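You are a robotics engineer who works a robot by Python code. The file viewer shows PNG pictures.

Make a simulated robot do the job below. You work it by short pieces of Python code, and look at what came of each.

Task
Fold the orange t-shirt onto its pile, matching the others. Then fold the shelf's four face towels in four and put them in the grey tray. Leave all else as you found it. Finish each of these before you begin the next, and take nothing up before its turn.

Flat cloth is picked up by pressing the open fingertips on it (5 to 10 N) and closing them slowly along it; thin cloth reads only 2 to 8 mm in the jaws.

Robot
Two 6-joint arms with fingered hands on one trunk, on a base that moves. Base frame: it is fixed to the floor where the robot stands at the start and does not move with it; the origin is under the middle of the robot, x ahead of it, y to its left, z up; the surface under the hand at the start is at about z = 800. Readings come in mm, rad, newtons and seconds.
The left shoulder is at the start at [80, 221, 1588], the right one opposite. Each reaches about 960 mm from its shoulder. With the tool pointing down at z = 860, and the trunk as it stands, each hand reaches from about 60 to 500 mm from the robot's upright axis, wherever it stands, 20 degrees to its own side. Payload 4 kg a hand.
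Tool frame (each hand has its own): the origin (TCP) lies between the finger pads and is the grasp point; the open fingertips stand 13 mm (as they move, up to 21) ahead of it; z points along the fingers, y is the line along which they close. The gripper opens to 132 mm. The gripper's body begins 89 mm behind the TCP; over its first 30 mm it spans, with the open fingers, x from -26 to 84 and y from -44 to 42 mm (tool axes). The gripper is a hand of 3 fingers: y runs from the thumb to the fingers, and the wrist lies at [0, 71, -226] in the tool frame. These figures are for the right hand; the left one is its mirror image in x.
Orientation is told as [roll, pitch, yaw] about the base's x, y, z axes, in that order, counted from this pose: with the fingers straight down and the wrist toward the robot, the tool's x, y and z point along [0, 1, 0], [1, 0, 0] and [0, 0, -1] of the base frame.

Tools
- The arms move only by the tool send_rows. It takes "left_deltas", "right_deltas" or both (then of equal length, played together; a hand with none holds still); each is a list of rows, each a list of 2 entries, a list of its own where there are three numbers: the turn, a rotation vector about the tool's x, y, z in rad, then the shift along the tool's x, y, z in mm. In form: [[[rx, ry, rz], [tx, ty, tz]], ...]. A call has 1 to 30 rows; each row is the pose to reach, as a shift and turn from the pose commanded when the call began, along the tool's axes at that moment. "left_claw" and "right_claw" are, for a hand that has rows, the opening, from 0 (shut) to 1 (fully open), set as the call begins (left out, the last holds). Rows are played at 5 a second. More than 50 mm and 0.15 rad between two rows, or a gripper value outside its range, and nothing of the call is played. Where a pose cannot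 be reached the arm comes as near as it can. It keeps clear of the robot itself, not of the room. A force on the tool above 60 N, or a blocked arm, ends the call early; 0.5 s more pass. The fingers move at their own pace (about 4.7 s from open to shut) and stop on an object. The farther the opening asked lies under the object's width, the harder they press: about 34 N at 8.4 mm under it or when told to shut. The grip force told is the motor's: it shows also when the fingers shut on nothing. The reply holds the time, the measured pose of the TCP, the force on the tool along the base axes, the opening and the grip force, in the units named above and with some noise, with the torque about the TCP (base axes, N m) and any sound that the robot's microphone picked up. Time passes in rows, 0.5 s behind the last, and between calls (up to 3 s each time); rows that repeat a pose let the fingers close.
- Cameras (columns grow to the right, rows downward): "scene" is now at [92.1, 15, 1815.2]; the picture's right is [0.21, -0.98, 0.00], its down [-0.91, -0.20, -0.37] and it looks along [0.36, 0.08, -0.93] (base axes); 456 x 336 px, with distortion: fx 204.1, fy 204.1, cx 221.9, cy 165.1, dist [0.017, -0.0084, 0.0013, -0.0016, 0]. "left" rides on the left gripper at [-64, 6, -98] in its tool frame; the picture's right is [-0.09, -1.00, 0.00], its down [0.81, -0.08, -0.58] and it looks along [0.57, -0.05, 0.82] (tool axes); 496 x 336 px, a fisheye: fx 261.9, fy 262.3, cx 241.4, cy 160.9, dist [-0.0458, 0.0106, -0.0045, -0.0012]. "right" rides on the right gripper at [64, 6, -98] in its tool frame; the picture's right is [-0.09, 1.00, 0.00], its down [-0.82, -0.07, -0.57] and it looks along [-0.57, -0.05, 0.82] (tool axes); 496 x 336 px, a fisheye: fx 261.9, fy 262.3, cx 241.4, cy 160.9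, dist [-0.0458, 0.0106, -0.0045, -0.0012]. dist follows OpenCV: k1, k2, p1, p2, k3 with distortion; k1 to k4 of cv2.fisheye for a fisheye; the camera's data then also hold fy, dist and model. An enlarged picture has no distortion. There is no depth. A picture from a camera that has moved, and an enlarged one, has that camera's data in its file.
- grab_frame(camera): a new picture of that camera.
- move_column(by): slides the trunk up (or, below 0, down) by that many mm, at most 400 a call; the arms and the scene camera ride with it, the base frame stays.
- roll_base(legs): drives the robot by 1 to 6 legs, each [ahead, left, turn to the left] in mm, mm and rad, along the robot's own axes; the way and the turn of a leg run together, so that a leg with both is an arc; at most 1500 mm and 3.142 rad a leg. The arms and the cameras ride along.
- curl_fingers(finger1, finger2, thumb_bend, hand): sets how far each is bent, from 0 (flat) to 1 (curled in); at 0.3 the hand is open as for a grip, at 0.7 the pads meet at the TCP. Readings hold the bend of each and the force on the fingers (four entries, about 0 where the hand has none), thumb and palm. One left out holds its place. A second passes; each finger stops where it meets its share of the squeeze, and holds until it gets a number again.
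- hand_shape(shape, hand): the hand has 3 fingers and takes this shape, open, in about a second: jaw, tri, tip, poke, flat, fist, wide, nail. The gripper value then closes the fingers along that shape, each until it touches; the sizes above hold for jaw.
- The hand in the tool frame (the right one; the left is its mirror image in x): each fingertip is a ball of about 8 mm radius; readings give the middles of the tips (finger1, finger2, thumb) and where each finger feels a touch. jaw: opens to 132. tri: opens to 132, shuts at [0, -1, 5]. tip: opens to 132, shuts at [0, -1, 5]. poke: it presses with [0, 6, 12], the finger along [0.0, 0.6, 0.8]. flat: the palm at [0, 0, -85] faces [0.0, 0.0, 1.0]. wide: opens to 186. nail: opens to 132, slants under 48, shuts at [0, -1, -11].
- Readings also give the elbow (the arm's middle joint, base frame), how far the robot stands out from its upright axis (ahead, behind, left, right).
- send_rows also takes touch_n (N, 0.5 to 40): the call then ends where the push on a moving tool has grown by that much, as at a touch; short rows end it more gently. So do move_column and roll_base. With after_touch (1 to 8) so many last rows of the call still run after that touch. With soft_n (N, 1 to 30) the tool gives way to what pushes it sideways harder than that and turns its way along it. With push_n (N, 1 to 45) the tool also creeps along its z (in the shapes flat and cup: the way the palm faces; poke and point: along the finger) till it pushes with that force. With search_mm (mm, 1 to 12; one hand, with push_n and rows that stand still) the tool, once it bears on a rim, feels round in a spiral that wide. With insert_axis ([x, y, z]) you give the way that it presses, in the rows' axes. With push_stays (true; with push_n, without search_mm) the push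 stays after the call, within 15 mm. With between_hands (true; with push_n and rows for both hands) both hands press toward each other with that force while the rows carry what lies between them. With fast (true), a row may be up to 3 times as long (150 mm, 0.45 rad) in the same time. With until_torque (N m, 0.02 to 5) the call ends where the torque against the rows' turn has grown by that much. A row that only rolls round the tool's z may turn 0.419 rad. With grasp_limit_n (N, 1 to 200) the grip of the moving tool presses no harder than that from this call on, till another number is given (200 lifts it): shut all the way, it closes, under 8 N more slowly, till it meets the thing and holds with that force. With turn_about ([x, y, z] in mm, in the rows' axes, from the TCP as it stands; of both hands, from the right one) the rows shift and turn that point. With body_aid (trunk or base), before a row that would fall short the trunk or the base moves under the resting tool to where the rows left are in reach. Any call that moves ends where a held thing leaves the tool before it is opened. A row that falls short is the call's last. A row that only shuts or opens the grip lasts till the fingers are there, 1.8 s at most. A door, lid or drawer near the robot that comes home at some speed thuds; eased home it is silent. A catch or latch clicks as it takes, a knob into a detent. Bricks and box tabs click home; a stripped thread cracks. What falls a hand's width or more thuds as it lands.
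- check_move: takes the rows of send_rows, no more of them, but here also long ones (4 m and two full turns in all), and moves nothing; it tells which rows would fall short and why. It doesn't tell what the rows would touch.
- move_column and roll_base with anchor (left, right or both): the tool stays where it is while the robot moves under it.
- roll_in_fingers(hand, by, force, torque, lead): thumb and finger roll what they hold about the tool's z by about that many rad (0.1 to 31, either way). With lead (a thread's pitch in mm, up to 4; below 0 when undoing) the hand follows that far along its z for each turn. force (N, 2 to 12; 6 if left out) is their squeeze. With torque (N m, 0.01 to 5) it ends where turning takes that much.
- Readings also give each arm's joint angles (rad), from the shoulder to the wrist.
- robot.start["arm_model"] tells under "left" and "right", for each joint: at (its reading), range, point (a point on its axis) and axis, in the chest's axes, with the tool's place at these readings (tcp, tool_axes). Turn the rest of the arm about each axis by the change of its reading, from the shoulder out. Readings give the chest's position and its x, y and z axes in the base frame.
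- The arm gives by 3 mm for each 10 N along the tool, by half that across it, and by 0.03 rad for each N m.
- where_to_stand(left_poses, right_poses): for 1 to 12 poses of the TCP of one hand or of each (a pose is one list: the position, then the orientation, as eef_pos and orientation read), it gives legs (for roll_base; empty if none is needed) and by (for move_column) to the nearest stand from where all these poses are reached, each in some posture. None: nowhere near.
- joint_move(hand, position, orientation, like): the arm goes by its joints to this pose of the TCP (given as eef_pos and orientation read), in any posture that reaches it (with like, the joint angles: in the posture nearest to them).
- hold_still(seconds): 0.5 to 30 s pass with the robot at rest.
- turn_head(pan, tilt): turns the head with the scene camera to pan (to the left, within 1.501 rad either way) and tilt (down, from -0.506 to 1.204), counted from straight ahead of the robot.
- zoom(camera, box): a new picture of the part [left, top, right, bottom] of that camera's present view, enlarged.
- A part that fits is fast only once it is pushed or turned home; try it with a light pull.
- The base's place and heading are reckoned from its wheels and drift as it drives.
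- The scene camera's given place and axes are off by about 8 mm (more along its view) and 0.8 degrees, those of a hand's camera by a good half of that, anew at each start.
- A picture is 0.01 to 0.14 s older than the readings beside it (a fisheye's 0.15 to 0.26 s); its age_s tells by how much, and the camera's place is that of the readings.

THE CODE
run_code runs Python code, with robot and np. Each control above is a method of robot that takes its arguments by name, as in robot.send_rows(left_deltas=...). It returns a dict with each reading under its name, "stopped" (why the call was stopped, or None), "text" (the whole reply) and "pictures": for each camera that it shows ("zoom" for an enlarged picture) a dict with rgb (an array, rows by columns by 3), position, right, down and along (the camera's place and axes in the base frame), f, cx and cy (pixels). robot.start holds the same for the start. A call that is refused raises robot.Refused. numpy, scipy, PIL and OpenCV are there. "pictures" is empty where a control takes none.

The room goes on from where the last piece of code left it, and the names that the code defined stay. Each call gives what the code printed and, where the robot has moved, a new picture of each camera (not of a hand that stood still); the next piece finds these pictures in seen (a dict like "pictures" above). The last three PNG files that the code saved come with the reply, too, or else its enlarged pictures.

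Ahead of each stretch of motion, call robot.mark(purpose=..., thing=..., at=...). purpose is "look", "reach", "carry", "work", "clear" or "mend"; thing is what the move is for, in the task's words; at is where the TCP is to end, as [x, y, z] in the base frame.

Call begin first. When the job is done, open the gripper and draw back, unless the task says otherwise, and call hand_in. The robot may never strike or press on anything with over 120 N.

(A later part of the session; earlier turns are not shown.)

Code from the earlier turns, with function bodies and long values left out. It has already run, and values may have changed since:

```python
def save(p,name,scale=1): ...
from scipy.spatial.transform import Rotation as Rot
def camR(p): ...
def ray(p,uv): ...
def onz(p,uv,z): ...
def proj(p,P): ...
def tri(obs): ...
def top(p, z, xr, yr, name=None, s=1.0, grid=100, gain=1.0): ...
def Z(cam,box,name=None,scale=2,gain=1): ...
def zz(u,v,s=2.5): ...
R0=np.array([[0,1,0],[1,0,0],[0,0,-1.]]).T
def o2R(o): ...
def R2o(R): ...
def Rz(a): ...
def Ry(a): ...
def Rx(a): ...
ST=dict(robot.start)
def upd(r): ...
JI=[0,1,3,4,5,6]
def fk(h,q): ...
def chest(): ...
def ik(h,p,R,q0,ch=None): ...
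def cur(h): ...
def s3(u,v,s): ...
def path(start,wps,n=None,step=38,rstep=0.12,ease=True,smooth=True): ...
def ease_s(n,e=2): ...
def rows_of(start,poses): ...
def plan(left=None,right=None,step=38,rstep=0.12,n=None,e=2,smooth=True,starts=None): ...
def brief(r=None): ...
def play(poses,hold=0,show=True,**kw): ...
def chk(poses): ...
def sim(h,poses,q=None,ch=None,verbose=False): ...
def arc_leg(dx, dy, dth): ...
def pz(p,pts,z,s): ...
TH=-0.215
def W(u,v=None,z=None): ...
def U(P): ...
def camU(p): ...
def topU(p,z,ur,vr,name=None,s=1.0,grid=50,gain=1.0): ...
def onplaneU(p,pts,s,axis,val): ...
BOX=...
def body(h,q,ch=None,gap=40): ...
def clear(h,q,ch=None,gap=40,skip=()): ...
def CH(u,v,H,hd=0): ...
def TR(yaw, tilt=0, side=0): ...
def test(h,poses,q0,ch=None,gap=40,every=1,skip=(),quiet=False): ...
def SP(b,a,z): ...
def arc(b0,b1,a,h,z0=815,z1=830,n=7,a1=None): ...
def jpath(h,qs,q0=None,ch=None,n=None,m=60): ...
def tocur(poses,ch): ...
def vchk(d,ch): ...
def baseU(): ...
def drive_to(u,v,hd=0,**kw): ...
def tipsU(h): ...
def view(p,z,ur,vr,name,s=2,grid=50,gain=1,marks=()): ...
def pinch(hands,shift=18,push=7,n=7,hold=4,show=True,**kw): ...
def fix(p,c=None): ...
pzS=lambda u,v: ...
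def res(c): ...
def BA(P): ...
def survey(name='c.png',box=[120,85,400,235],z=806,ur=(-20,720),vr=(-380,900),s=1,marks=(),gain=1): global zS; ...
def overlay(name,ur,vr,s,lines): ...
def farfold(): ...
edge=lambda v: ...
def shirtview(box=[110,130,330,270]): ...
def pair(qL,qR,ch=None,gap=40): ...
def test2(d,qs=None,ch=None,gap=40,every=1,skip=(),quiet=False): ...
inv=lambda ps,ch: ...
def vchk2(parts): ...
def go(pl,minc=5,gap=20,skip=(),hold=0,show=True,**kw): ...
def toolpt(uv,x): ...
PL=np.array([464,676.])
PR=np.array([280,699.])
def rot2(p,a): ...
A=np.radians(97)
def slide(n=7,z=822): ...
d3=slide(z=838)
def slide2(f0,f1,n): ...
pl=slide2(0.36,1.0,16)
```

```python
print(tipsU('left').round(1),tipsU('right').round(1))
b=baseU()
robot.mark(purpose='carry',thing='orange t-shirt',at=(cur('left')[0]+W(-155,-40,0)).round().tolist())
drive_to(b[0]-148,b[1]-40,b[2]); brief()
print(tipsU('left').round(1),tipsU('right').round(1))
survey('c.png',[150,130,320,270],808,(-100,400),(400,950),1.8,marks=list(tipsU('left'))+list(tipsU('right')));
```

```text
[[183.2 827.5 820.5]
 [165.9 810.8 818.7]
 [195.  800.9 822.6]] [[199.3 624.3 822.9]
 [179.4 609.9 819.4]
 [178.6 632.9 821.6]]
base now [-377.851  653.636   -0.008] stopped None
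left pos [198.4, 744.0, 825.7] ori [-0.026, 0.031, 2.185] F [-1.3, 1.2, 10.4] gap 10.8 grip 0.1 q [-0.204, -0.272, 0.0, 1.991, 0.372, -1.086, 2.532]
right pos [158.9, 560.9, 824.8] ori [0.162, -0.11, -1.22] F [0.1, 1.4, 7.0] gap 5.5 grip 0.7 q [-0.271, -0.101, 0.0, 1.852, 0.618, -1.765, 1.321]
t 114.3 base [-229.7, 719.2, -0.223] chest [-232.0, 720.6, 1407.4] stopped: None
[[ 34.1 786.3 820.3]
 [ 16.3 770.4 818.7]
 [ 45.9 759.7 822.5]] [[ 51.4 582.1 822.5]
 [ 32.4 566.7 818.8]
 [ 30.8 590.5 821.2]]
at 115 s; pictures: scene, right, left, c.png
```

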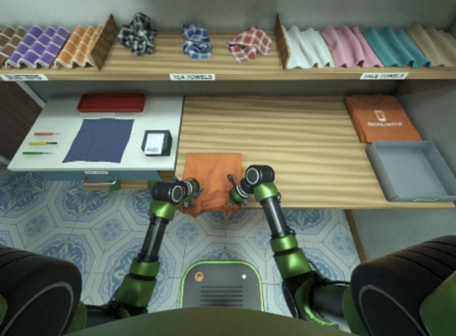

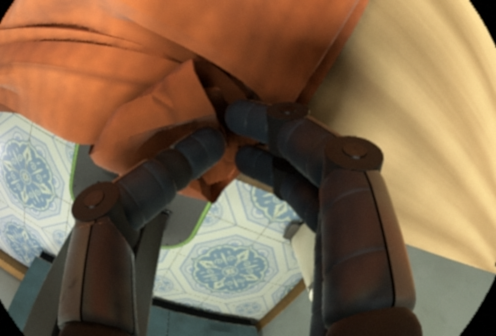

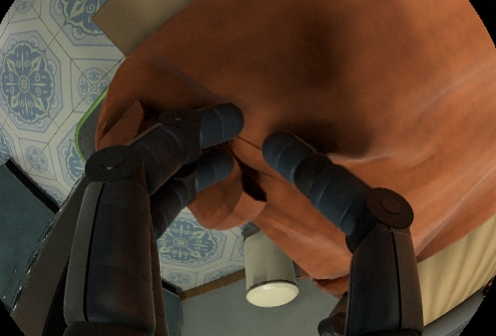

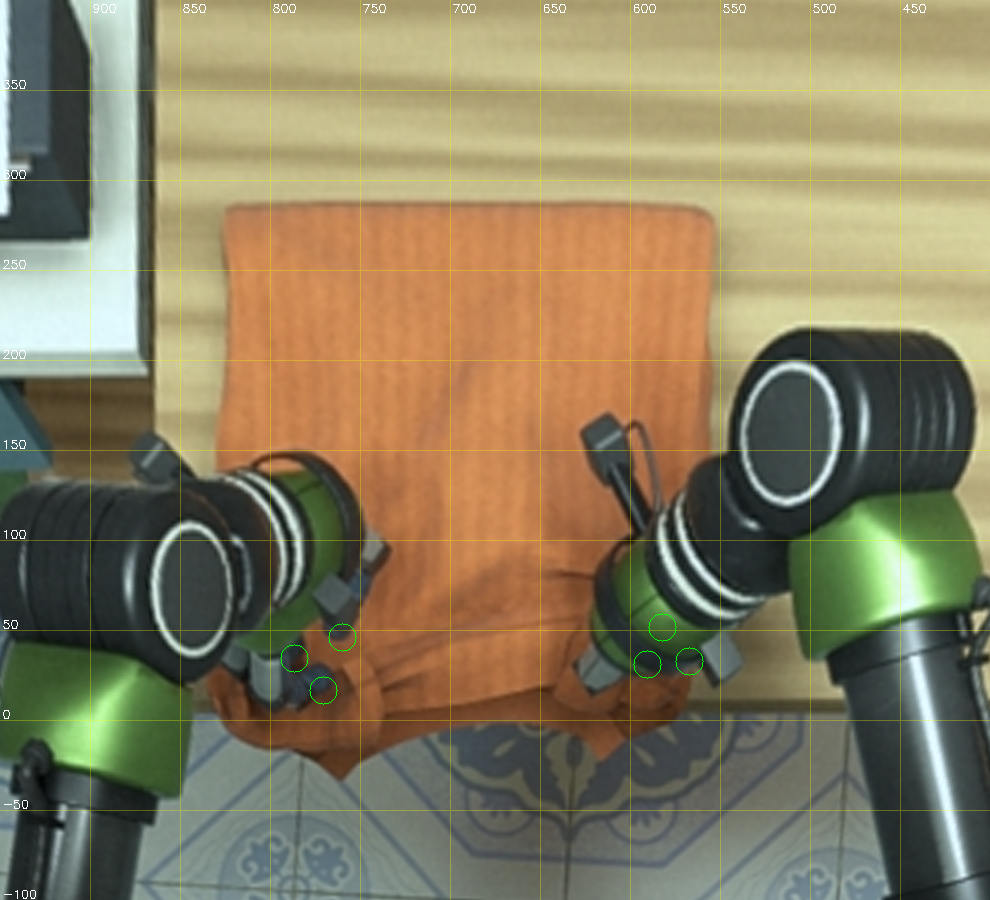

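```python
pl=plan(left=[(cur('left')[0]+W(-21,0,-3),cur('left')[1])],right=[(cur('right')[0]+W(-25,0,-2),cur('right')[1])],n=5,e=1)
go(pl,show=False); print(ST['left_wrist_force'],ST['right_wrist_force'])
robot.mark(purpose='clear',thing='orange t-shirt',at=(cur('left')[0]+[0,0,50]).round().tolist())
pl=plan(left=[(cur('left')[0]+W(0,0,50),cur('left')[1])],right=[(cur('right')[0]+W(0,0,50),cur('right')[1])],n=4,e=1)
go(pl)
survey('c.png',[150,130,320,270],808,(-100,400),(400,950),1.8);
Z('right',[0,30,496,336],'a.png',1.8,1.2); Z('left',[0,0,496,336],'b.png',1.8,1.3);
```

```text
rows 5 clear (95, 'flange', 'cam', 'pair', 3) ikerr 0.0 reach True
[1.4, 1.0, 4.4] [1.7, 1.5, 4.5]
rows 4 clear (96, 'flange', 'cam', 'pair', 0) ikerr 0.0 reach True
left pos [178.3, 748.5, 872.6] ori [-0.026, 0.03, 2.183] F [-0.2, 1.3, -0.6] gap 9.9 grip 0.1 q [-0.222, -0.318, 0.0, 2.164, 0.34, -1.199, 2.597]
right pos [134.9, 566.2, 872.0] ori [0.161, -0.108, -1.22] F [0.3, 0.7, -1.0] gap 10.1 grip 0.1 q [-0.291, -0.15, 0.0, 2.037, 0.637, -1.864, 1.422]
t 119.0 base [-229.8, 719.1, -0.223] chest [-230.7, 720.2, 1407.3] stopped: None
at 121 s; pictures: scene, right, left, c.png, a.png, b.png
```

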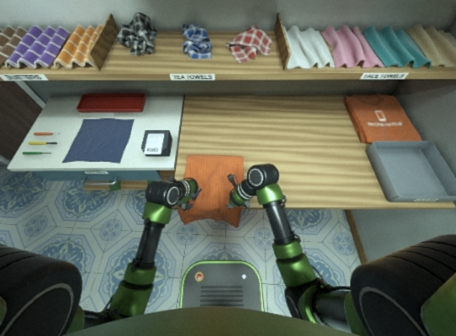

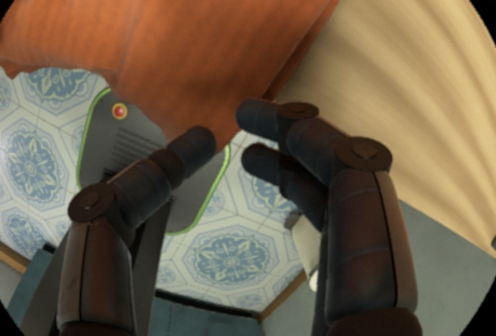

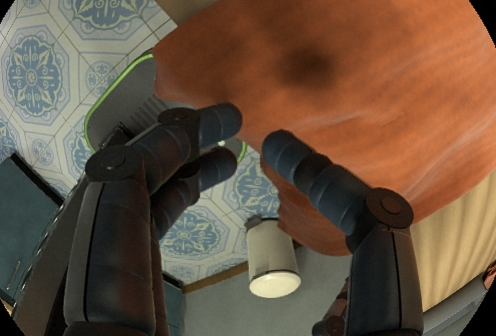

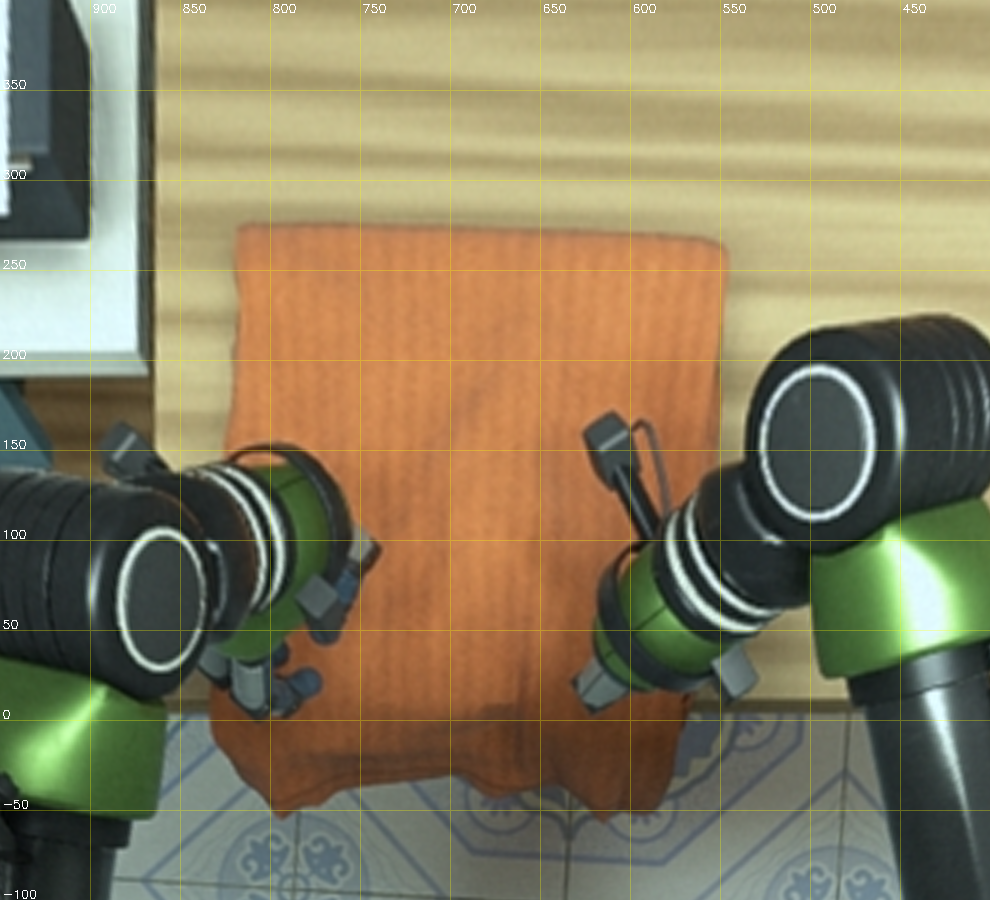

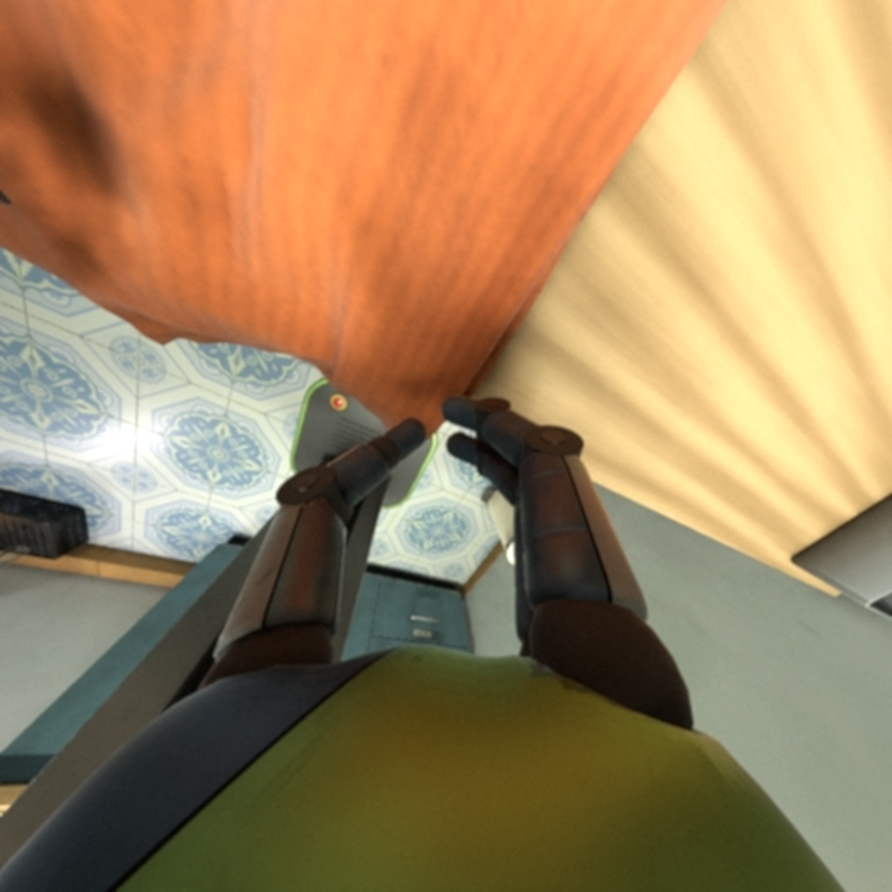

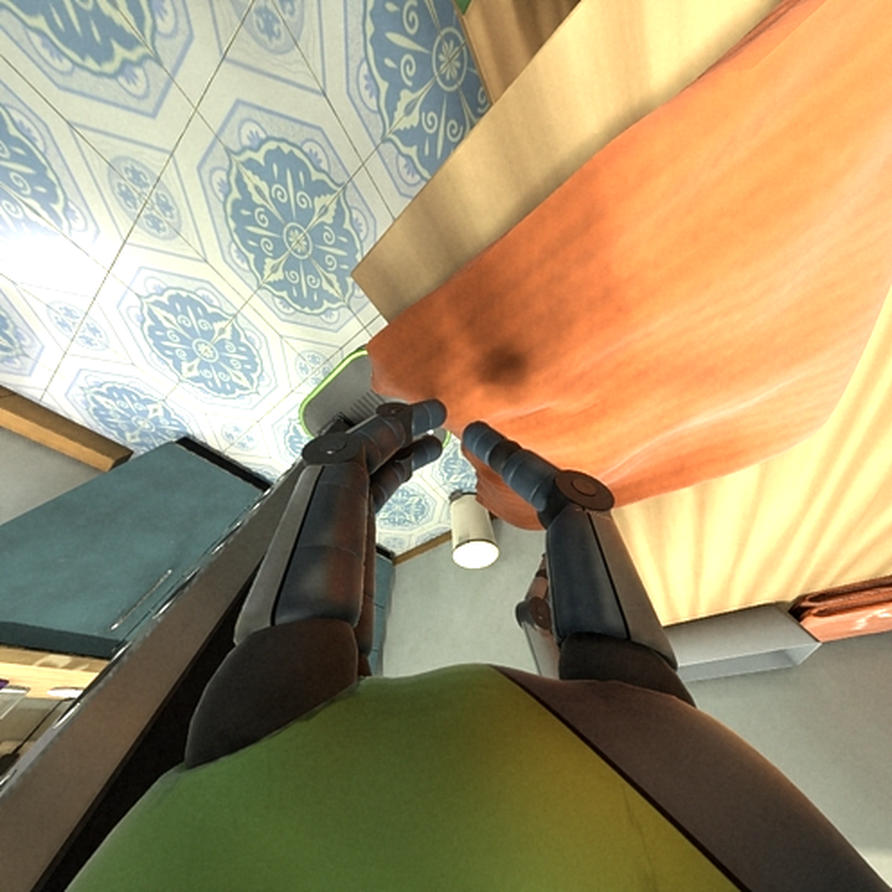

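```python
zr3=Z('right',[0,30,496,336]); zl3=Z('left',[0,0,496,336])
print('cabinet foot',onplaneU(zr3,[(465,585),(370,567),(237,540)],1.8,2,0).round(),onplaneU(zl3,[(185,437),(268,487),(395,563)],1.8,2,0).round())
print('bin',onplaneU(zl3,[(450,495),(475,492)],1.8,2,0).round())
def TY(tilt,az=0,roll=0):
    # thumb below; fingers point forward-down by tilt, swung by az to the left
    return Rz(TH)@Rz(az)@Ry(-tilt)@R0@Rz(roll)
for ubx,H in((-500,1407),):
    ch4=CH(ubx,690,H)
    d4={'left':[(W(-110,786,800),TY(1.35,-0.15)),(W(-20,786,800),TY(1.35,-0.15)),(W(20,786,950),TY(1.2,-0.15)),(W(120,786,1200),TY(1.2,-0.15))],
        'right':[(W(-110,600,800),TY(1.35,0.15)),(W(-20,600,800),TY(1.35,0.15)),(W(20,600,950),TY(1.2,0.15)),(W(120,600,1200),TY(1.2,0.15))]}
    q=test2(d4,{'left':[0,0,0,1.8,0,-1,0],'right':[0,0,0,1.8,0,-1,0]},ch4,gap=30)
BOX.update({'brk1':([470,-330,1095],[700,-295,1125]),'brk2':([570,-330,1050],[700,-295,1125]),'brk3':([645,-330,990],[700,-295,1125])})
for ubx,vbx,H in((-60,20,1407),(-60,20,1330)):
    ch5=CH(ubx,vbx,H); print(H)
    pts5=[(330,1180,1.45),(345,1040,1.2),(420,950,1.05),(530,900,0.95),(645,875,0.88)]
    d5={'left':[(W(u,-95,z),TY(t,-0.5)) for u,z,t in pts5],'right':[(W(u,-281,z),TY(t,-0.22)) for u,z,t in pts5]}
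    test2(d5,q,ch5,gap=15)
```

```text
cabinet foot [[-1323.  -357.     0.]
 [-1358.   378.     0.]
 [-1380.  1162.     0.]] [[-1350.  1177.    -0.]
 [-1374.   732.     0.]
 [-1430.  -424.    -0.]]
bin [[-537.  -43.    0.]
 [-392. -125.    0.]]
 l [-110  786  800] [-0.7  -0.56  1.78 -0.5  -0.72  0.85] e0 (194, 'flange', 'table') r [-110  600  800] [-0.75 -0.54  1.78 -0.53 -0.75  0.9 ] e0 (194, 'flange', 'table') (44, 'cam', 'cam')
 l [-20 786 800] [-0.44 -0.37  1.68 -0.27 -0.69  0.44] e0 (105, 'flange', 'table') r [-20 600 800] [-0.47 -0.36  1.67 -0.3  -0.71  0.49] e0 (105, 'flange', 'table') (44, 'cam', 'cam')
 l [ 20 786 950] [-0.35 -0.27  2.13 -0.1  -1.37  0.2 ] e0 (173, 'flange', 'table') r [ 20 600 950] [-0.38 -0.26  2.12 -0.11 -1.38  0.23] e0 (173, 'flange', 'table') (42, 'cam', 'cam')
 l [ 120  786 1200] [-0.26  0.31  2.25 -0.06 -2.01  0.07] e20 (251, 'fing', 'shelf') r [ 120  600 1200] [-0.28  0.31  2.24 -0.08 -2.01  0.08] e20 (251, 'fing', 'shelf') (41, 'cam', 'cam')
max err 19.8 jump 0.68 {'left': (105, 'flange', 'table'), 'right': (105, 'flange', 'table'), 'pair': (41, 'cam', 'cam')}
1407
 l [ 330  -95 1180] [-1.08 -0.04  2.52 -0.39 -1.8   0.35] e0 (49, 'fing', 'shelf') r [ 330 -281 1180] [ 0.35 -0.65  2.57  0.14 -1.01 -0.17] e100 (3, 'wrist', 'right') (65, 'cam', 'wrist')
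 l [ 345  -95 1040] [-0.98 -0.13  2.28 -0.22 -1.7   0.4 ] e0 (68, 'fing', 'shelf') r [ 345 -281 1040] [ 0.26 -0.57  2.57  0.02 -1.49 -0.03] e11 (10, 'wrist', 'right') (57, 'cam', 'cam')
 l [420 -95 950] [-0.78 -0.01  1.96 -0.09 -1.61  0.26] e0 (49, 'wrist', 'shelf') r [ 420 -281  950] [ 0.18 -0.33  2.25 -0.02 -1.58  0.04] e0 (6, 'wrist', 'right') (52, 'cam', 'cam')
 l [530 -95 900] [-0.6   0.24  1.54 -0.02 -1.53  0.1 ] e0 (-11, 'flange', 'shelf') r [ 530 -281  900] [ 0.13 -0.    1.85 -0.02 -1.6   0.09] e0 (-11, 'flange', 'shelf') (51, 'cam', 'cam')
 l [645 -95 875] [-0.49  0.59  0.96  0.   -1.37 -0.01] e0 (5, 'flange', 'shelf') r [ 645 -281  875] [ 0.1   0.34  1.36 -0.02 -1.52  0.12] e0 (-20, 'wrist', 'brk1') (50, 'cam', 'cam')
max err 100.1 jump 0.58 {'left': (-11, 'flange', 'shelf'), 'right': (-20, 'wrist', 'brk1'), 'pair': (50, 'cam', 'cam')}
1330
 l [ 330  -95 1180] [-1.09  0.16  2.57 -0.45 -2.01  0.25] e14 (42, 'fing', 'shelf') r [ 330 -281 1180] [ 0.36 -0.42  2.57  0.16 -1.19 -0.15] e156 (-17, 'wrist', 'right') (72, 'cam', 'wrist')
 l [ 345  -95 1040] [-0.98  0.01  2.41 -0.24 -1.96  0.34] e0 (68, 'fing', 'shelf') r [ 345 -281 1040] [ 0.27 -0.38  2.57  0.03 -1.67 -0.04] e69 (-2, 'wrist', 'right') (62, 'cam', 'wrist')
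 l [420 -95 950] [-0.78  0.07  2.11 -0.1  -1.84  0.24] e0 (50, 'wrist', 'shelf') r [ 420 -281  950] [ 0.18 -0.24  2.42 -0.02 -1.84  0.04] e0 (6, 'wrist', 'right') (52, 'cam', 'cam')
 l [530 -95 900] [-0.6   0.29  1.71 -0.02 -1.75  0.09] e0 (-11, 'flange', 'shelf') r [ 530 -281  900] [ 0.13  0.05  2.02 -0.03 -1.82  0.08] e0 (-11, 'flange', 'shelf') (51, 'cam', 'cam')
 l [645 -95 875] [-0.49  0.59  1.19  0.   -1.6  -0.01] e0 (5, 'flange', 'shelf') r [ 645 -281  875] [ 0.1   0.36  1.55 -0.02 -1.73  0.11] e0 (-20, 'wrist', 'brk1') (50, 'cam', 'cam')
max err 155.7 jump 0.52 {'left': (-11, 'flange', 'shelf'), 'right': (-20, 'wrist', 'brk1'), 'pair': (50, 'cam', 'cam')}
at 121 s; pictures: 153_zoom.png, 154_zoom.png
```

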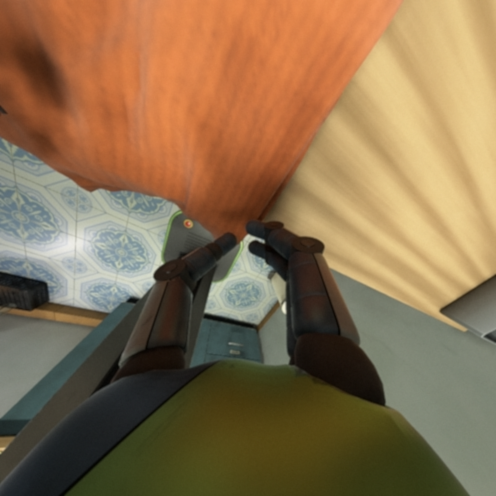

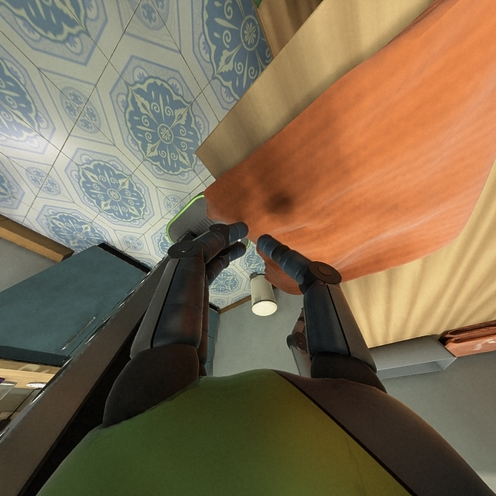

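```python
def TZ(t,az=0,roll=0):
    return Rz(TH)@Rz(az)@Ry(-t)@R0@Rz(np.pi+roll)
ch4=CH(-560,693,1407)
print('grip')
for az in (0.0,0.3,0.5):
  for roll in (0,0.25,-0.25):
    for seed in([0,0,0,1.5,0,1.0,2.8],[0,0,0,1.5,2.6,-1.0,0.4]):
        q,e=ik('right',W(-15,612,800),TZ(1.2,az,roll),seed,ch4)
        if e<1: print(az,roll,q[JI].round(2))
print('pile')
ch5=CH(-60,40,1407)
for yaw in(-2.9,-2.7,-2.5):
  for side in(0.2,0.35):
    for t in (0.15,0.3):
        R=TR(yaw,t,-side); q,e=ik('right',W(650,-270,866),R,[0,0.3,0,1.3,0,-0.8,2.6],ch5)
        print(yaw,side,t,q[JI].round(2),round(e),clear('right',q,ch5,25))
for yaw in(2.3,2.5):
  for side in(0.0,0.3):
    for t in (0.15,0.3):
        R=TR(yaw,t,-side); q,e=ik('left',W(650,-105,866),R,[-0.5,0.3,0,1.3,0,-0.8,2.6],ch5)
        print('L',yaw,side,t,q[JI].round(2),round(e),clear('left',q,ch5,25))
```

```text
grip
0.0 0 [-0.55 -0.1   1.1   0.61  1.03  2.6 ]
0.0 0.25 [-0.6  -0.07  1.09  0.82  1.13  2.68]
0.0 -0.25 [-0.49 -0.12  1.14  0.39  0.92  2.55]
0.3 -0.25 [-0.22 -0.15  1.16  2.83 -0.9   0.03]
0.5 0 [-0.11 -0.12  1.13  2.68 -0.97  0.4 ]
0.5 -0.25 [-0.05 -0.1   1.12  2.45 -1.05  0.36]
pile
-2.9 0.2 0.15 [ 0.12  0.43  1.24  0.14 -0.86  2.64] 0 (-15, 'wrist', 'brk1')
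-2.9 0.2 0.3 [ 0.13  0.34  1.33  0.23 -0.72  2.54] 0 (-7, 'cam', 'right')
-2.9 0.35 0.15 [ 0.06  0.42  1.23 -0.06 -0.83  2.7 ] 0 (-12, 'cam', 'brk3')
-2.9 0.35 0.3 [ 0.07  0.33  1.32  0.03 -0.69  2.6 ] 0 (-3, 'cam', 'brk3')
-2.7 0.2 0.15 [ 0.14  0.45  1.22  0.29 -0.94  2.37] 0 (-21, 'wrist', 'brk2')
-2.7 0.2 0.3 [ 0.15  0.36  1.31  0.39 -0.82  2.26] 0 (-8, 'cam', 'brk3')
-2.7 0.35 0.15 [ 0.08  0.44  1.22  0.1  -0.91  2.42] 0 (-12, 'cam', 'brk3')
-2.7 0.35 0.3 [ 0.1   0.35  1.32  0.2  -0.78  2.31] 0 (-12, 'cam', 'brk3')
-2.5 0.2 0.15 [ 0.16  0.48  1.19  0.4  -1.04  2.14] 0 (-28, 'wrist', 'brk2')
-2.5 0.2 0.3 [ 0.17  0.38  1.28  0.49 -0.93  2.02] 0 (-17, 'wrist', 'right')
-2.5 0.35 0.15 [ 0.1   0.46  1.2   0.22 -1.01  2.19] 0 (-14, 'wrist', 'brk2')
-2.5 0.35 0.3 [ 0.12  0.37  1.3   0.32 -0.9   2.06] 0 (-10, 'cam', 'brk3')
L 2.3 0.0 0.15 [-0.51  0.85  0.51  0.28 -0.59  2.6 ] 0 (-36, 'fore', 'shelf')
L 2.3 0.0 0.3 [-0.54  0.7   0.74  0.17 -0.54  2.65] 0 (-1, 'fore', 'shelf')
L 2.3 0.3 0.15 [-0.43  0.72  0.69  0.78 -0.58  2.31] 0 (-6, 'elb', 'shelf')
L 2.3 0.3 0.3 [-0.45  0.6   0.85  0.72 -0.46  2.31] 0 (15, 'wrist', 'shelf')
L 2.5 0.0 0.15 [-0.54  0.83  0.55  0.03 -0.56  2.99] 0 (-31, 'fore', 'shelf')
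L 2.5 0.0 0.3 [-0.55  0.69  0.76 -0.06 -0.5   3.  ] 7 (2, 'fore', 'shelf')
L 2.5 0.3 0.15 [-0.45  0.69  0.74  0.53 -0.51  2.69] 0 (3, 'fore', 'shelf')
L 2.5 0.3 0.3 [-0.48  0.59  0.87  0.41 -0.38  2.77] 0 (24, 'wrist', 'shelf')
at 121 s; pictures: none, as the robot has not moved
```

```python
def TE(t,lean,yaw=0):
    # fingers near/below; hand swung in the cloth's plane by lean (+ = fingertips to the left), tilted forward by t, then yawed
    return Rz(TH)@Rz(yaw)@Ry(-t)@Rx(lean)@R0@Rz(np.pi)
ch4=CH(-560,693,1407)
qg={}
qg['right'],e=ik('right',W(-15,615,800),TE(1.2,-0.3),[-0.6,0,0,1.1,-2.4,-1.0,-0.6],ch4); print(qg['right'][JI].round(2),e)
qg['left'],e=ik('left',W(-15,785,800),TE(1.2,-0.5),[-0.1,0,0,1.1,2.6,-1.0,0.4],ch4); print(qg['left'][JI].round(2),e)
def both(seq,vL,vR,lL=-0.5,lR=-0.3):
    return {'left':[(W(u,vL,z),TE(t,lL,y)) for u,z,t,y in seq],'right':[(W(u,vR,z),TE(t,lR,y)) for u,z,t,y in seq]}
dA=both([(-15,800,1.2,0),(-10,850,1.2,0),(0,920,1.15,0),(20,1000,1.1,0),(30,1060,1.05,0)],785,615)
q=test2(dA,qg,ch4,gap=15)
print('high, at the pile'); ch6=CH(-80,60,1580)
dB=both([(330,1225,0.9,-0.1)],-98,-268); q=test2(dB,q,ch6,gap=15)
ch5=CH(-80,60,1380)
dC=both([(330,1025,0.9,-0.1),(400,950,0.85,-0.15),(480,910,0.7,-0.2),(560,885,0.5,-0.25),(640,868,0.3,-0.3),(640,858,0.2,-0.3)],-98,-268); q=test2(dC,q,ch5,gap=15)
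```

```text
[-0.72  0.05  0.92 -2.21 -1.31 -0.9 ] 2.73940773580222e-13
[-0.08 -0.11  1.08  2.78 -1.01  0.51] 2.3474922288477227e-11
 l [-15 785 800] [-0.08 -0.11  1.08  2.78 -1.01  0.51] e0 (61, 'cam', 'table') r [-15 615 800] [-0.72  0.05  0.92 -2.21 -1.31 -0.9 ] e0 (95, 'flange', 'table') (75, 'wrist', 'wrist')
 l [-10 785 850] [-0.07 -0.19  1.33  2.73 -0.85  0.59] e0 (78, 'cam', 'table') r [-10 615 850] [-0.71 -0.04  1.2  -2.17 -1.19 -1.05] e0 (112, 'flange', 'table') (81, 'wrist', 'wrist')
 l [  0 785 920] [-0.07 -0.25  1.64  2.57 -0.59  0.81] e0 (129, 'cam', 'table') r [  0 615 920] [-0.69 -0.1   1.53 -2.02 -1.01 -1.33] e0 (158, 'flange', 'table') (94, 'wrist', 'wrist')
 l [  20  785 1000] [-0.07 -0.23  1.89  2.11 -0.37  1.32] e0 (202, 'cam', 'table') r [  20  615 1000] [-0.65 -0.09  1.78 -1.78 -0.88 -1.67] e0 (223, 'flange', 'table') (98, 'flange', 'flange')
 l [  30  785 1060] [-0.06 -0.19  2.06  1.38 -0.32  2.1 ] e0 (262, 'cam', 'table') r [  30  615 1060] [-0.63 -0.04  1.94 -1.54 -0.84 -1.99] e0 (281, 'flange', 'table') (98, 'flange', 'flange')
max err 0.0 jump 0.78 {'left': (61, 'cam', 'table'), 'right': (95, 'flange', 'table'), 'pair': (75, 'wrist', 'wrist')}
high, at the pile
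 l [ 330  -98 1225] [-1.05 -0.22  2.15  1.96  0.62  1.35] e0 (65, 'fing', 'shelf') r [ 330 -268 1225] [ 0.14 -0.7   2.48 -0.87 -0.25 -2.48] e0 (15, 'cam', 'right') (82, 'flange', 'wrist')
max err 0.0 jump 0 {'left': (65, 'fing', 'shelf'), 'right': (15, 'cam', 'right'), 'pair': (82, 'flange', 'wrist')}
 l [ 330  -98 1025] [-1.05 -0.22  2.15  1.96  0.62  1.35] e0 (82, 'fing', 'shelf') r [ 330 -268 1025] [ 0.14 -0.7   2.48 -0.87 -0.25 -2.48] e0 (15, 'cam', 'right') (82, 'flange', 'wrist')
 l [400 -98 950] [-0.82 -0.14  1.89  2.    0.32  1.43] e0 (76, 'flange', 'shelf') r [ 400 -268  950] [ 0.04 -0.48  2.18 -1.19 -0.36 -2.17] e0 (19, 'cam', 'right') (88, 'flange', 'wrist')
 l [480 -98 910] [-0.63  0.05  1.65  2.86  0.24  0.66] e3 (70, 'wrist', 'shelf') r [ 480 -268  910] [ 0.01 -0.2   1.95 -0.93 -0.53 -2.45] e0 (22, 'cam', 'right') (72, 'flange', 'wrist')
 l [560 -98 885] [-0.59  0.29  1.34  2.86  0.31  0.69] e47 (59, 'wrist', 'shelf') r [ 560 -268  885] [ 0.    0.1   1.66 -0.74 -0.72 -2.64] e0 (18, 'wrist', 'shelf') (33, 'flange', 'wrist')
 l [640 -98 868] [-0.4   0.69  0.76  0.68 -0.46  2.9 ] e0 (23, 'wrist', 'shelf') r [ 640 -268  868] [ 0.01  0.44  1.23 -0.67 -0.83 -2.68] e0 (6, 'wrist', 'shelf') (64, 'flange', 'wrist')
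 l [640 -98 858] [-0.4   0.78  0.59  0.67 -0.48  2.93] e0 (3, 'elb', 'shelf') r [ 640 -268  858] [ 0.02  0.49  1.15 -0.6  -0.88 -2.74] e0 (6, 'wrist', 'shelf') (64, 'flange', 'wrist')
max err 46.8 jump 2.21 {'left': (3, 'elb', 'shelf'), 'right': (6, 'wrist', 'shelf'), 'pair': (33, 'flange', 'wrist')}
at 121 s; pictures: none, as the robot has not moved
```

```python
def both2(seq,vL,vR,lL=-0.5,lR=-0.3):
    return {'left':[(W(u,vL,z),TE(t,lL,yl)) for u,z,t,yl,yr in seq],'right':[(W(u,vR,z),TE(t,lR,yr)) for u,z,t,yl,yr in seq]}
seq=[(325,1000,0.45,-0.75,-0.3),(400,940,0.5,-0.7,-0.3),(480,900,0.52,-0.6,-0.3),(560,878,0.47,-0.55,-0.3),(640,866,0.33,-0.5,-0.3),(645,856,0.25,-0.5,-0.3)]
for ubx,vbx,H,hd in((-80,20,1340,0),(-80,60,1340,-0.15)):
    ch5=CH(ubx,vbx,H,hd); print(ubx,vbx,H,hd)
    dC=both2(seq,-98,-268,lL=-0.4); q=test2(dC,{'left':[-0.9,-0.1,0,2.1,0.2,-0.8,2.6],'right':[0.1,-0.5,0,2.4,-0.6,-0.8,-2.6]},ch5,gap=15)
```

```text
-80 20 1340 0
 l [ 325  -98 1000] [-0.51 -0.02  2.26  0.62 -1.14  3.  ] e18 (30, 'flange', 'shelf') r [ 325 -268 1000] [-0.23 -0.32  2.57 -0.76 -1.3  -2.83] e9 (26, 'cam', 'right') (74, 'flange', 'wrist')
 l [400 -98 940] [-0.46  0.04  2.    0.67 -0.96  2.89] e0 (22, 'flange', 'shelf') r [ 400 -268  940] [-0.18 -0.24  2.3  -0.78 -1.09 -2.71] e0 (25, 'cam', 'right') (74, 'flange', 'wrist')
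 l [480 -98 900] [-0.41  0.15  1.73  0.72 -0.79  2.79] e0 (17, 'wrist', 'shelf') r [ 480 -268  900] [-0.14 -0.07  2.01 -0.82 -0.96 -2.62] e0 (25, 'cam', 'right') (71, 'flange', 'wrist')
 l [560 -98 878] [-0.36  0.35  1.42  0.75 -0.74  2.73] e0 (26, 'wrist', 'shelf') r [ 560 -268  878] [-0.11  0.15  1.72 -0.79 -0.92 -2.61] e0 (19, 'wrist', 'shelf') (67, 'flange', 'wrist')
 l [640 -98 866] [-0.33  0.65  0.96  0.73 -0.71  2.73] e0 (15, 'cam', 'back') r [ 640 -268  866] [-0.07  0.43  1.34 -0.7  -0.94 -2.66] e0 (12, 'wrist', 'shelf') (62, 'flange', 'wrist')
 l [645 -98 856] [-0.33  0.73  0.82  0.7  -0.72  2.75] e0 (6, 'cam', 'back') r [ 645 -268  856] [-0.06  0.48  1.26 -0.65 -0.97 -2.7 ] e0 (13, 'wrist', 'shelf') (61, 'flange', 'wrist')
max err 17.9 jump 0.45 {'left': (6, 'cam', 'back'), 'right': (12, 'wrist', 'shelf'), 'pair': (61, 'flange', 'wrist')}
-80 60 1340 -0.15
 l [ 325  -98 1000] [-0.44 -0.07  2.27  0.6  -1.07  3.  ] e34 (29, 'flange', 'shelf') r [ 325 -268 1000] [-0.21 -0.24  2.53 -0.59 -1.24 -2.96] e0 (23, 'cam', 'right') (93, 'flange', 'wrist')
 l [400 -98 940] [-0.41 -0.    2.05  0.56 -0.91  2.99] e0 (22, 'flange', 'shelf') r [ 400 -268  940] [-0.2  -0.15  2.22 -0.67 -1.02 -2.81] e0 (25, 'cam', 'right') (73, 'flange', 'wrist')
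 l [480 -98 900] [-0.35  0.11  1.79  0.61 -0.75  2.9 ] e0 (20, 'wrist', 'shelf') r [ 480 -268  900] [-0.19  0.01  1.92 -0.74 -0.89 -2.69] e0 (25, 'cam', 'right') (69, 'flange', 'wrist')
 l [560 -98 878] [-0.29  0.3   1.49  0.66 -0.71  2.84] e0 (29, 'wrist', 'shelf') r [ 560 -268  878] [-0.18  0.23  1.61 -0.74 -0.85 -2.66] e0 (20, 'wrist', 'shelf') (66, 'flange', 'wrist')
 l [640 -98 866] [-0.24  0.57  1.09  0.63 -0.72  2.85] e0 (15, 'cam', 'back') r [ 640 -268  866] [-0.16  0.53  1.18 -0.68 -0.85 -2.67] e0 (12, 'wrist', 'shelf') (62, 'flange', 'wrist')
 l [645 -98 856] [-0.24  0.64  0.97  0.6  -0.74  2.88] e0 (6, 'cam', 'back') r [ 645 -268  856] [-0.16  0.59  1.08 -0.64 -0.88 -2.7 ] e0 (13, 'wrist', 'shelf') (61, 'flange', 'wrist')
max err 34.3 jump 0.42 {'left': (6, 'cam', 'back'), 'right': (12, 'wrist', 'shelf'), 'pair': (61, 'flange', 'wrist')}
at 121 s; pictures: none, as the robot has not moved
```

```python
robot.mark(purpose='reach',thing='orange t-shirt',at=W(-15,785,800).round().tolist())
drive_to(-560,690,0)
pgL=(W(-115,815,790),TE(1.2,-0.42)); pgR=(W(-115,635,790),TE(1.2,-0.28))
qL,e1=ik('left',*pgL,qg['left']); qR,e2=ik('right',*pgR,qg['right']); print(qL[JI].round(2),e1,qR[JI].round(2),e2)
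q0=np.array(ST['right_joint angles']); qm=(q0+qR)/2; qm[0]=-0.3; qm[5]=-1.3
jl=jpath('left',[qL]); jr=jpath('right',[qm,qR]); jl[-1]=pgL; jr[-1]=pgR
pl=plan(left=jl,right=jr,step=46,rstep=0.143,smooth=False); print(len(pl['left']))
q=test2(pl,every=3,gap=90)
```

```text
base now [-558.661  692.761    0.008] stopped None
[-0.03 -0.35  1.25  2.8  -1.07  0.44] 3.834450041540131e-09 [-1.03 -0.08  1.04 -2.02 -1.53 -1.  ] 1.838781941763109e-10
34
 l [-165  807  869] [-0.21 -0.31  2.15  0.37 -1.2   2.57] e0 (197, 'cam', 'table') r [-155  618  866] [-0.29 -0.14  2.02  0.6  -1.83  1.39] e0 (198, 'cam', 'table') (98, 'flange', 'cam')
 l [-176  781  850] [-0.2  -0.32  2.08  0.56 -1.19  2.4 ] e0 (179, 'cam', 'table') r [-87 574 835] [-0.29 -0.14  1.9   0.29 -1.63  1.1 ] e0 (147, 'cam', 'table') (104, 'fing', 'flange')
 l [-186  751  833] [-0.18 -0.32  1.99  0.79 -1.18  2.2 ] e0 (166, 'cam', 'table') r [-39 532 821] [-0.29 -0.13  1.79 -0.02 -1.46  0.83] e0 (107, 'cam', 'table') (102, 'fing', 'flange')
 l [-194  722  824] [-0.17 -0.32  1.9   1.03 -1.17  1.99] e0 (159, 'cam', 'table') r [-13 505 814] [-0.3  -0.12  1.68 -0.3  -1.36  0.57] e0 (82, 'cam', 'table') (85, 'fing', 'wrist')
 l [-196  696  822] [-0.15 -0.33  1.81  1.29 -1.15  1.77] e0 (157, 'cam', 'table') r [ -5 488 801] [-0.3  -0.12  1.59 -0.56 -1.31  0.34] e0 (77, 'cam', 'table') (52, 'fing', 'wrist')
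 l [-190  680  827] [-0.13 -0.33  1.71  1.54 -1.14  1.54] e0 (155, 'cam', 'table') r [ -9 475 783] [-0.31 -0.11  1.49 -0.8  -1.3   0.11] e0 (84, 'flange', 'table') (17, 'fing', 'wrist')
 l [-176  677  833] [-0.11 -0.34  1.62  1.79 -1.13  1.32] e0 (151, 'cam', 'table') r [-19 482 766] [-0.37 -0.1   1.41 -1.03 -1.31 -0.09] e0 (88, 'flange', 'table') (8, 'fing', 'wrist')
 l [-158  688  836] [-0.09 -0.34  1.53  2.03 -1.11  1.11] e0 (148, 'cam', 'table') r [-32 504 753] [-0.46 -0.1   1.33 -1.24 -1.32 -0.29] e0 (95, 'flange', 'table') (27, 'fing', 'flange')
 l [-140  711  834] [-0.07 -0.34  1.45  2.26 -1.1   0.91] e0 (145, 'cam', 'table') r [-48 533 748] [-0.59 -0.09  1.25 -1.45 -1.35 -0.48] e0 (107, 'flange', 'table') (57, 'fing', 'wrist')
 l [-125  745  823] [-0.06 -0.35  1.37  2.47 -1.09  0.73] e0 (147, 'cam', 'table') r [-68 566 752] [-0.74 -0.09  1.18 -1.66 -1.4  -0.67] e0 (128, 'flange', 'table') (66, 'flange', 'wrist')
 l [-116  786  806] [-0.04 -0.35  1.29  2.68 -1.08  0.55] e0 (156, 'cam', 'table') r [-93 606 770] [-0.91 -0.09  1.1  -1.87 -1.47 -0.87] e0 (161, 'flange', 'table') (82, 'flange', 'wrist')
 l [-115  815  790] [-0.03 -0.35  1.25  2.8  -1.07  0.44] e0 (170, 'cam', 'table') r [-115  635  790] [-1.03 -0.08  1.04 -2.02 -1.53 -1.  ] e0 (192, 'flange', 'table') (74, 'wrist', 'wrist')
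max err 0.0 jump 0.12 {'left': (145, 'cam', 'table'), 'right': (76, 'cam', 'table'), 'pair': (5, 'fing', 'wrist')}
at 123 s; pictures: scene, right, left
```

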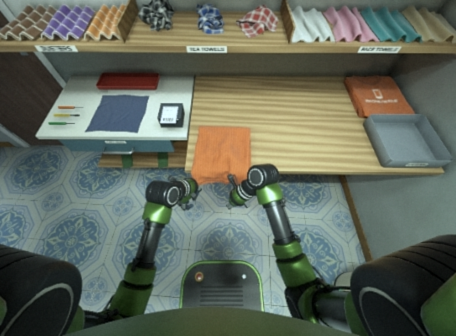

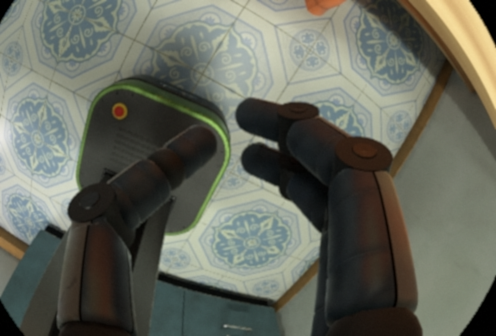

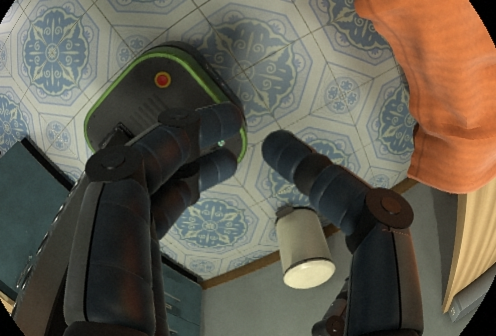

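```python
zO=fix(Z('scene',[185,150,265,200],'a.png',2.4,1.1))
zOl=Z('left',[370,0,496,230],'b.png',2.2,1.2)
n=33; s=ease_s(n,2)
fR,_=path(cur('right'),jr,smooth=False,step=1e6); fL,_=path(cur('left'),[pgL])
pl={'left':[(cur('left')[0]+(pgL[0]-cur('left')[0])*x+W(0,30,0)*np.sin(np.pi*x),fL(x)[1]) for x in s],
    'right':[(cur('right')[0]+(pgR[0]-cur('right')[0])*x+W(0,-70,0)*np.sin(np.pi*x),fR(x)[1]) for x in s]}
print(max(Rot.from_matrix(a[1].T@b[1]).magnitude() for a,b in zip(pl['right'][:-1],pl['right'][1:])))
q=test2(pl,every=3,gap=90)
```

```text
0.143079820780491
 l [-164  811  871] [-0.21 -0.32  2.16  0.36 -1.18  2.58] e0 (200, 'cam', 'table') r [-165  620  871] [-0.31 -0.16  2.05  0.59 -1.83  1.41] e0 (207, 'cam', 'table') (96, 'flange', 'cam')
 l [-159  819  864] [-0.13 -0.38  2.15  0.46 -1.05  2.49] e0 (197, 'cam', 'table') r [-160  603  864] [-0.48 -0.28  2.11  0.24 -1.64  1.29] e0 (218, 'cam', 'table') (101, 'flange', 'cam')
 l [-155  828  856] [-0.05 -0.43  2.12  0.62 -0.92  2.34] e0 (194, 'cam', 'table') r [-155  585  856] [-0.65 -0.34  2.07 -0.1  -1.55  1.16] e0 (219, 'cam', 'table') (115, 'flange', 'cam')
 l [-150  835  848] [ 0.03 -0.47  2.08  0.82 -0.81  2.15] e0 (192, 'cam', 'table') r [-151  571  848] [-0.74 -0.36  1.98 -0.38 -1.57  0.95] e0 (220, 'cam', 'table') (145, 'flange', 'cam')
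 l [-145  840  840] [ 0.1  -0.5   2.02  1.07 -0.74  1.92] e0 (190, 'cam', 'table') r [-146  562  840] [-0.78 -0.35  1.9  -0.59 -1.65  0.66] e0 (225, 'cam', 'table') (158, 'flange', 'wrist')
 l [-140  842  832] [ 0.15 -0.51  1.94  1.35 -0.7   1.66] e0 (188, 'cam', 'table') r [-141  559  832] [-0.8  -0.32  1.82 -0.78 -1.74  0.32] e0 (225, 'flange', 'table') (152, 'flange', 'wrist')
 l [-136  842  824] [ 0.18 -0.51  1.85  1.64 -0.7   1.39] e0 (185, 'cam', 'table') r [-136  562  824] [-0.83 -0.29  1.75 -0.98 -1.77 -0.05] e0 (217, 'flange', 'table') (147, 'flange', 'wrist')
 l [-131  839  817] [ 0.18 -0.5   1.74  1.93 -0.73  1.13] e0 (182, 'cam', 'table') r [-131  572  817] [-0.87 -0.26  1.66 -1.19 -1.73 -0.39] e0 (207, 'flange', 'table') (140, 'flange', 'flange')
 l [-126  833  809] [ 0.15 -0.48  1.61  2.22 -0.79  0.89] e0 (178, 'cam', 'table') r [-126  587  809] [-0.92 -0.22  1.55 -1.39 -1.66 -0.68] e0 (198, 'flange', 'table') (126, 'flange', 'flange')
 l [-121  826  801] [ 0.09 -0.44  1.47  2.49 -0.88  0.67] e0 (174, 'cam', 'table') r [-121  606  801] [-0.98 -0.18  1.39 -1.62 -1.58 -0.89] e0 (192, 'flange', 'table') (112, 'flange', 'wrist')
 l [-117  818  793] [ 0.   -0.38  1.31  2.73 -1.02  0.49] e0 (171, 'cam', 'table') r [-117  628  793] [-1.03 -0.11  1.15 -1.91 -1.53 -1.  ] e0 (191, 'flange', 'table') (83, 'wrist', 'wrist')
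 l [-115  815  790] [-0.03 -0.35  1.25  2.8  -1.07  0.44] e0 (170, 'cam', 'table') r [-115  635  790] [-1.03 -0.08  1.04 -2.02 -1.53 -1.  ] e0 (192, 'flange', 'table') (74, 'wrist', 'wrist')
max err 0.0 jump 0.13 {'left': (170, 'cam', 'table'), 'right': (191, 'flange', 'table'), 'pair': (74, 'wrist', 'wrist')}
at 123 s; pictures: a.png, b.png
```

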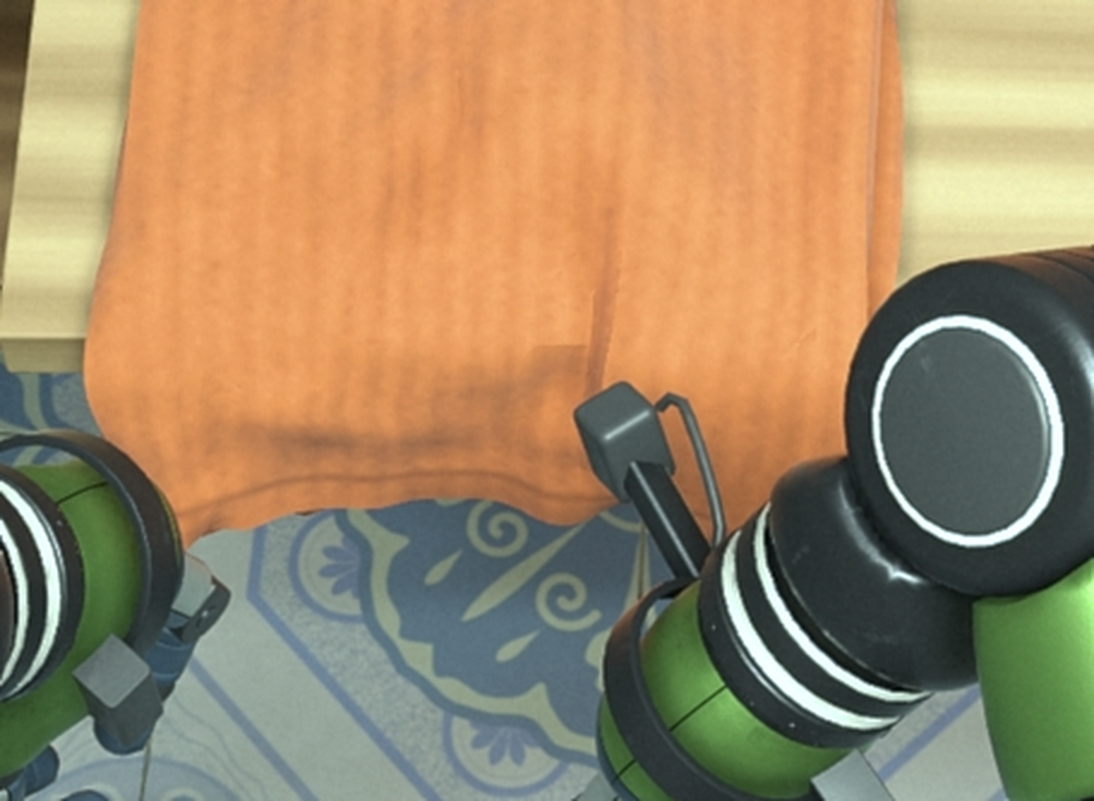

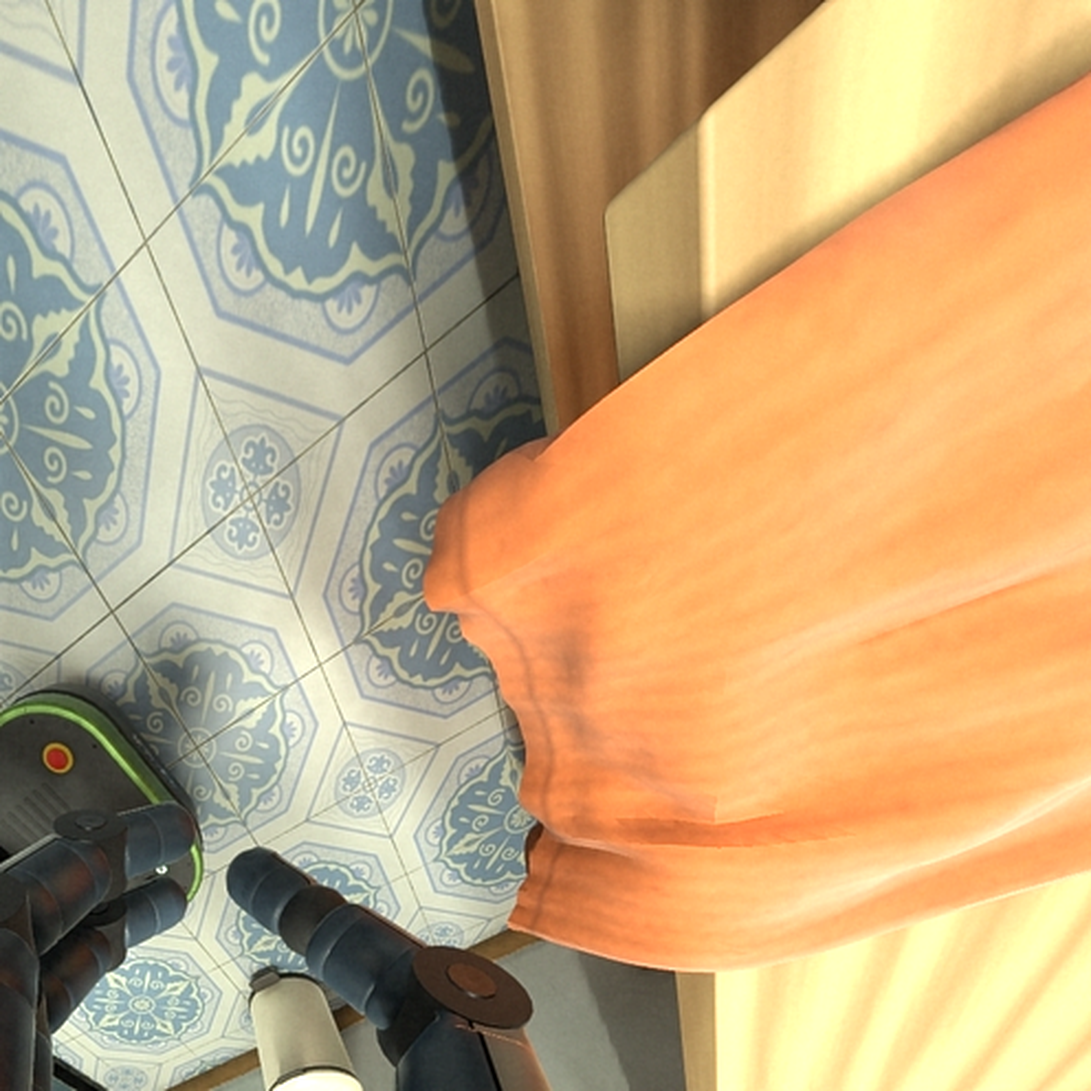

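```python
s=np.linspace(0,1,31)[1:]; sl=ease_s(30,3)
pl={'left':[(cur('left')[0]+(pgL[0]-cur('left')[0])*x+W(25,0,0)*np.sin(np.pi*x),fL(x)[1]) for x in sl],
    'right':[(cur('right')[0]+(pgR[0]-cur('right')[0])*y+W(0,-60,0)*np.sin(np.pi*y),fR(x)[1]) for x,y in zip(s,sl)]}
print(max(Rot.from_matrix(a[1].T@b[1]).magnitude() for a,b in zip([cur('right')]+pl['right'][:-1],pl['right'])))
go(pl,gap=90,left_claw=0.7,right_claw=0.7)
zOl=Z('left',[0,0,496,336],'a.png',2.0,1.2); zOr=Z('right',[0,0,496,336],'b.png',2.0,1.2); zO=fix(Z('scene',[185,150,265,200],'c.png',2.4,1.1))
```

```text
0.14784927629027741
rows 30 clear (74, 'wrist', 'wrist', 'pair', 29) ikerr 0.0 reach False
right hand would fall short: row 24 (row 24: joint 5 at its end (1 is at the shoulder); short by 7.0 mm and 5.515 rad; another posture of the arm reaches the last pose; with body_aid the robot looks for a place from which the rows are in reach)
Traceback (most recent call last):
  File "code55", line 6, in <module>
    go(pl,gap=90,left_claw=0.7,right_claw=0.7)
    ~~^^^^^^^^^^^^^^^^^^^^^^^^^^^^^^^^^^^^^^^^
  File "code38", line 12, in go
    if not ok or w[0]<minc: raise RuntimeError('not played')
                            ^^^^^^^^^^^^^^^^^^^^^^^^^^^^^^^^
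RuntimeError: not played
at 123 s; pictures: scene
```

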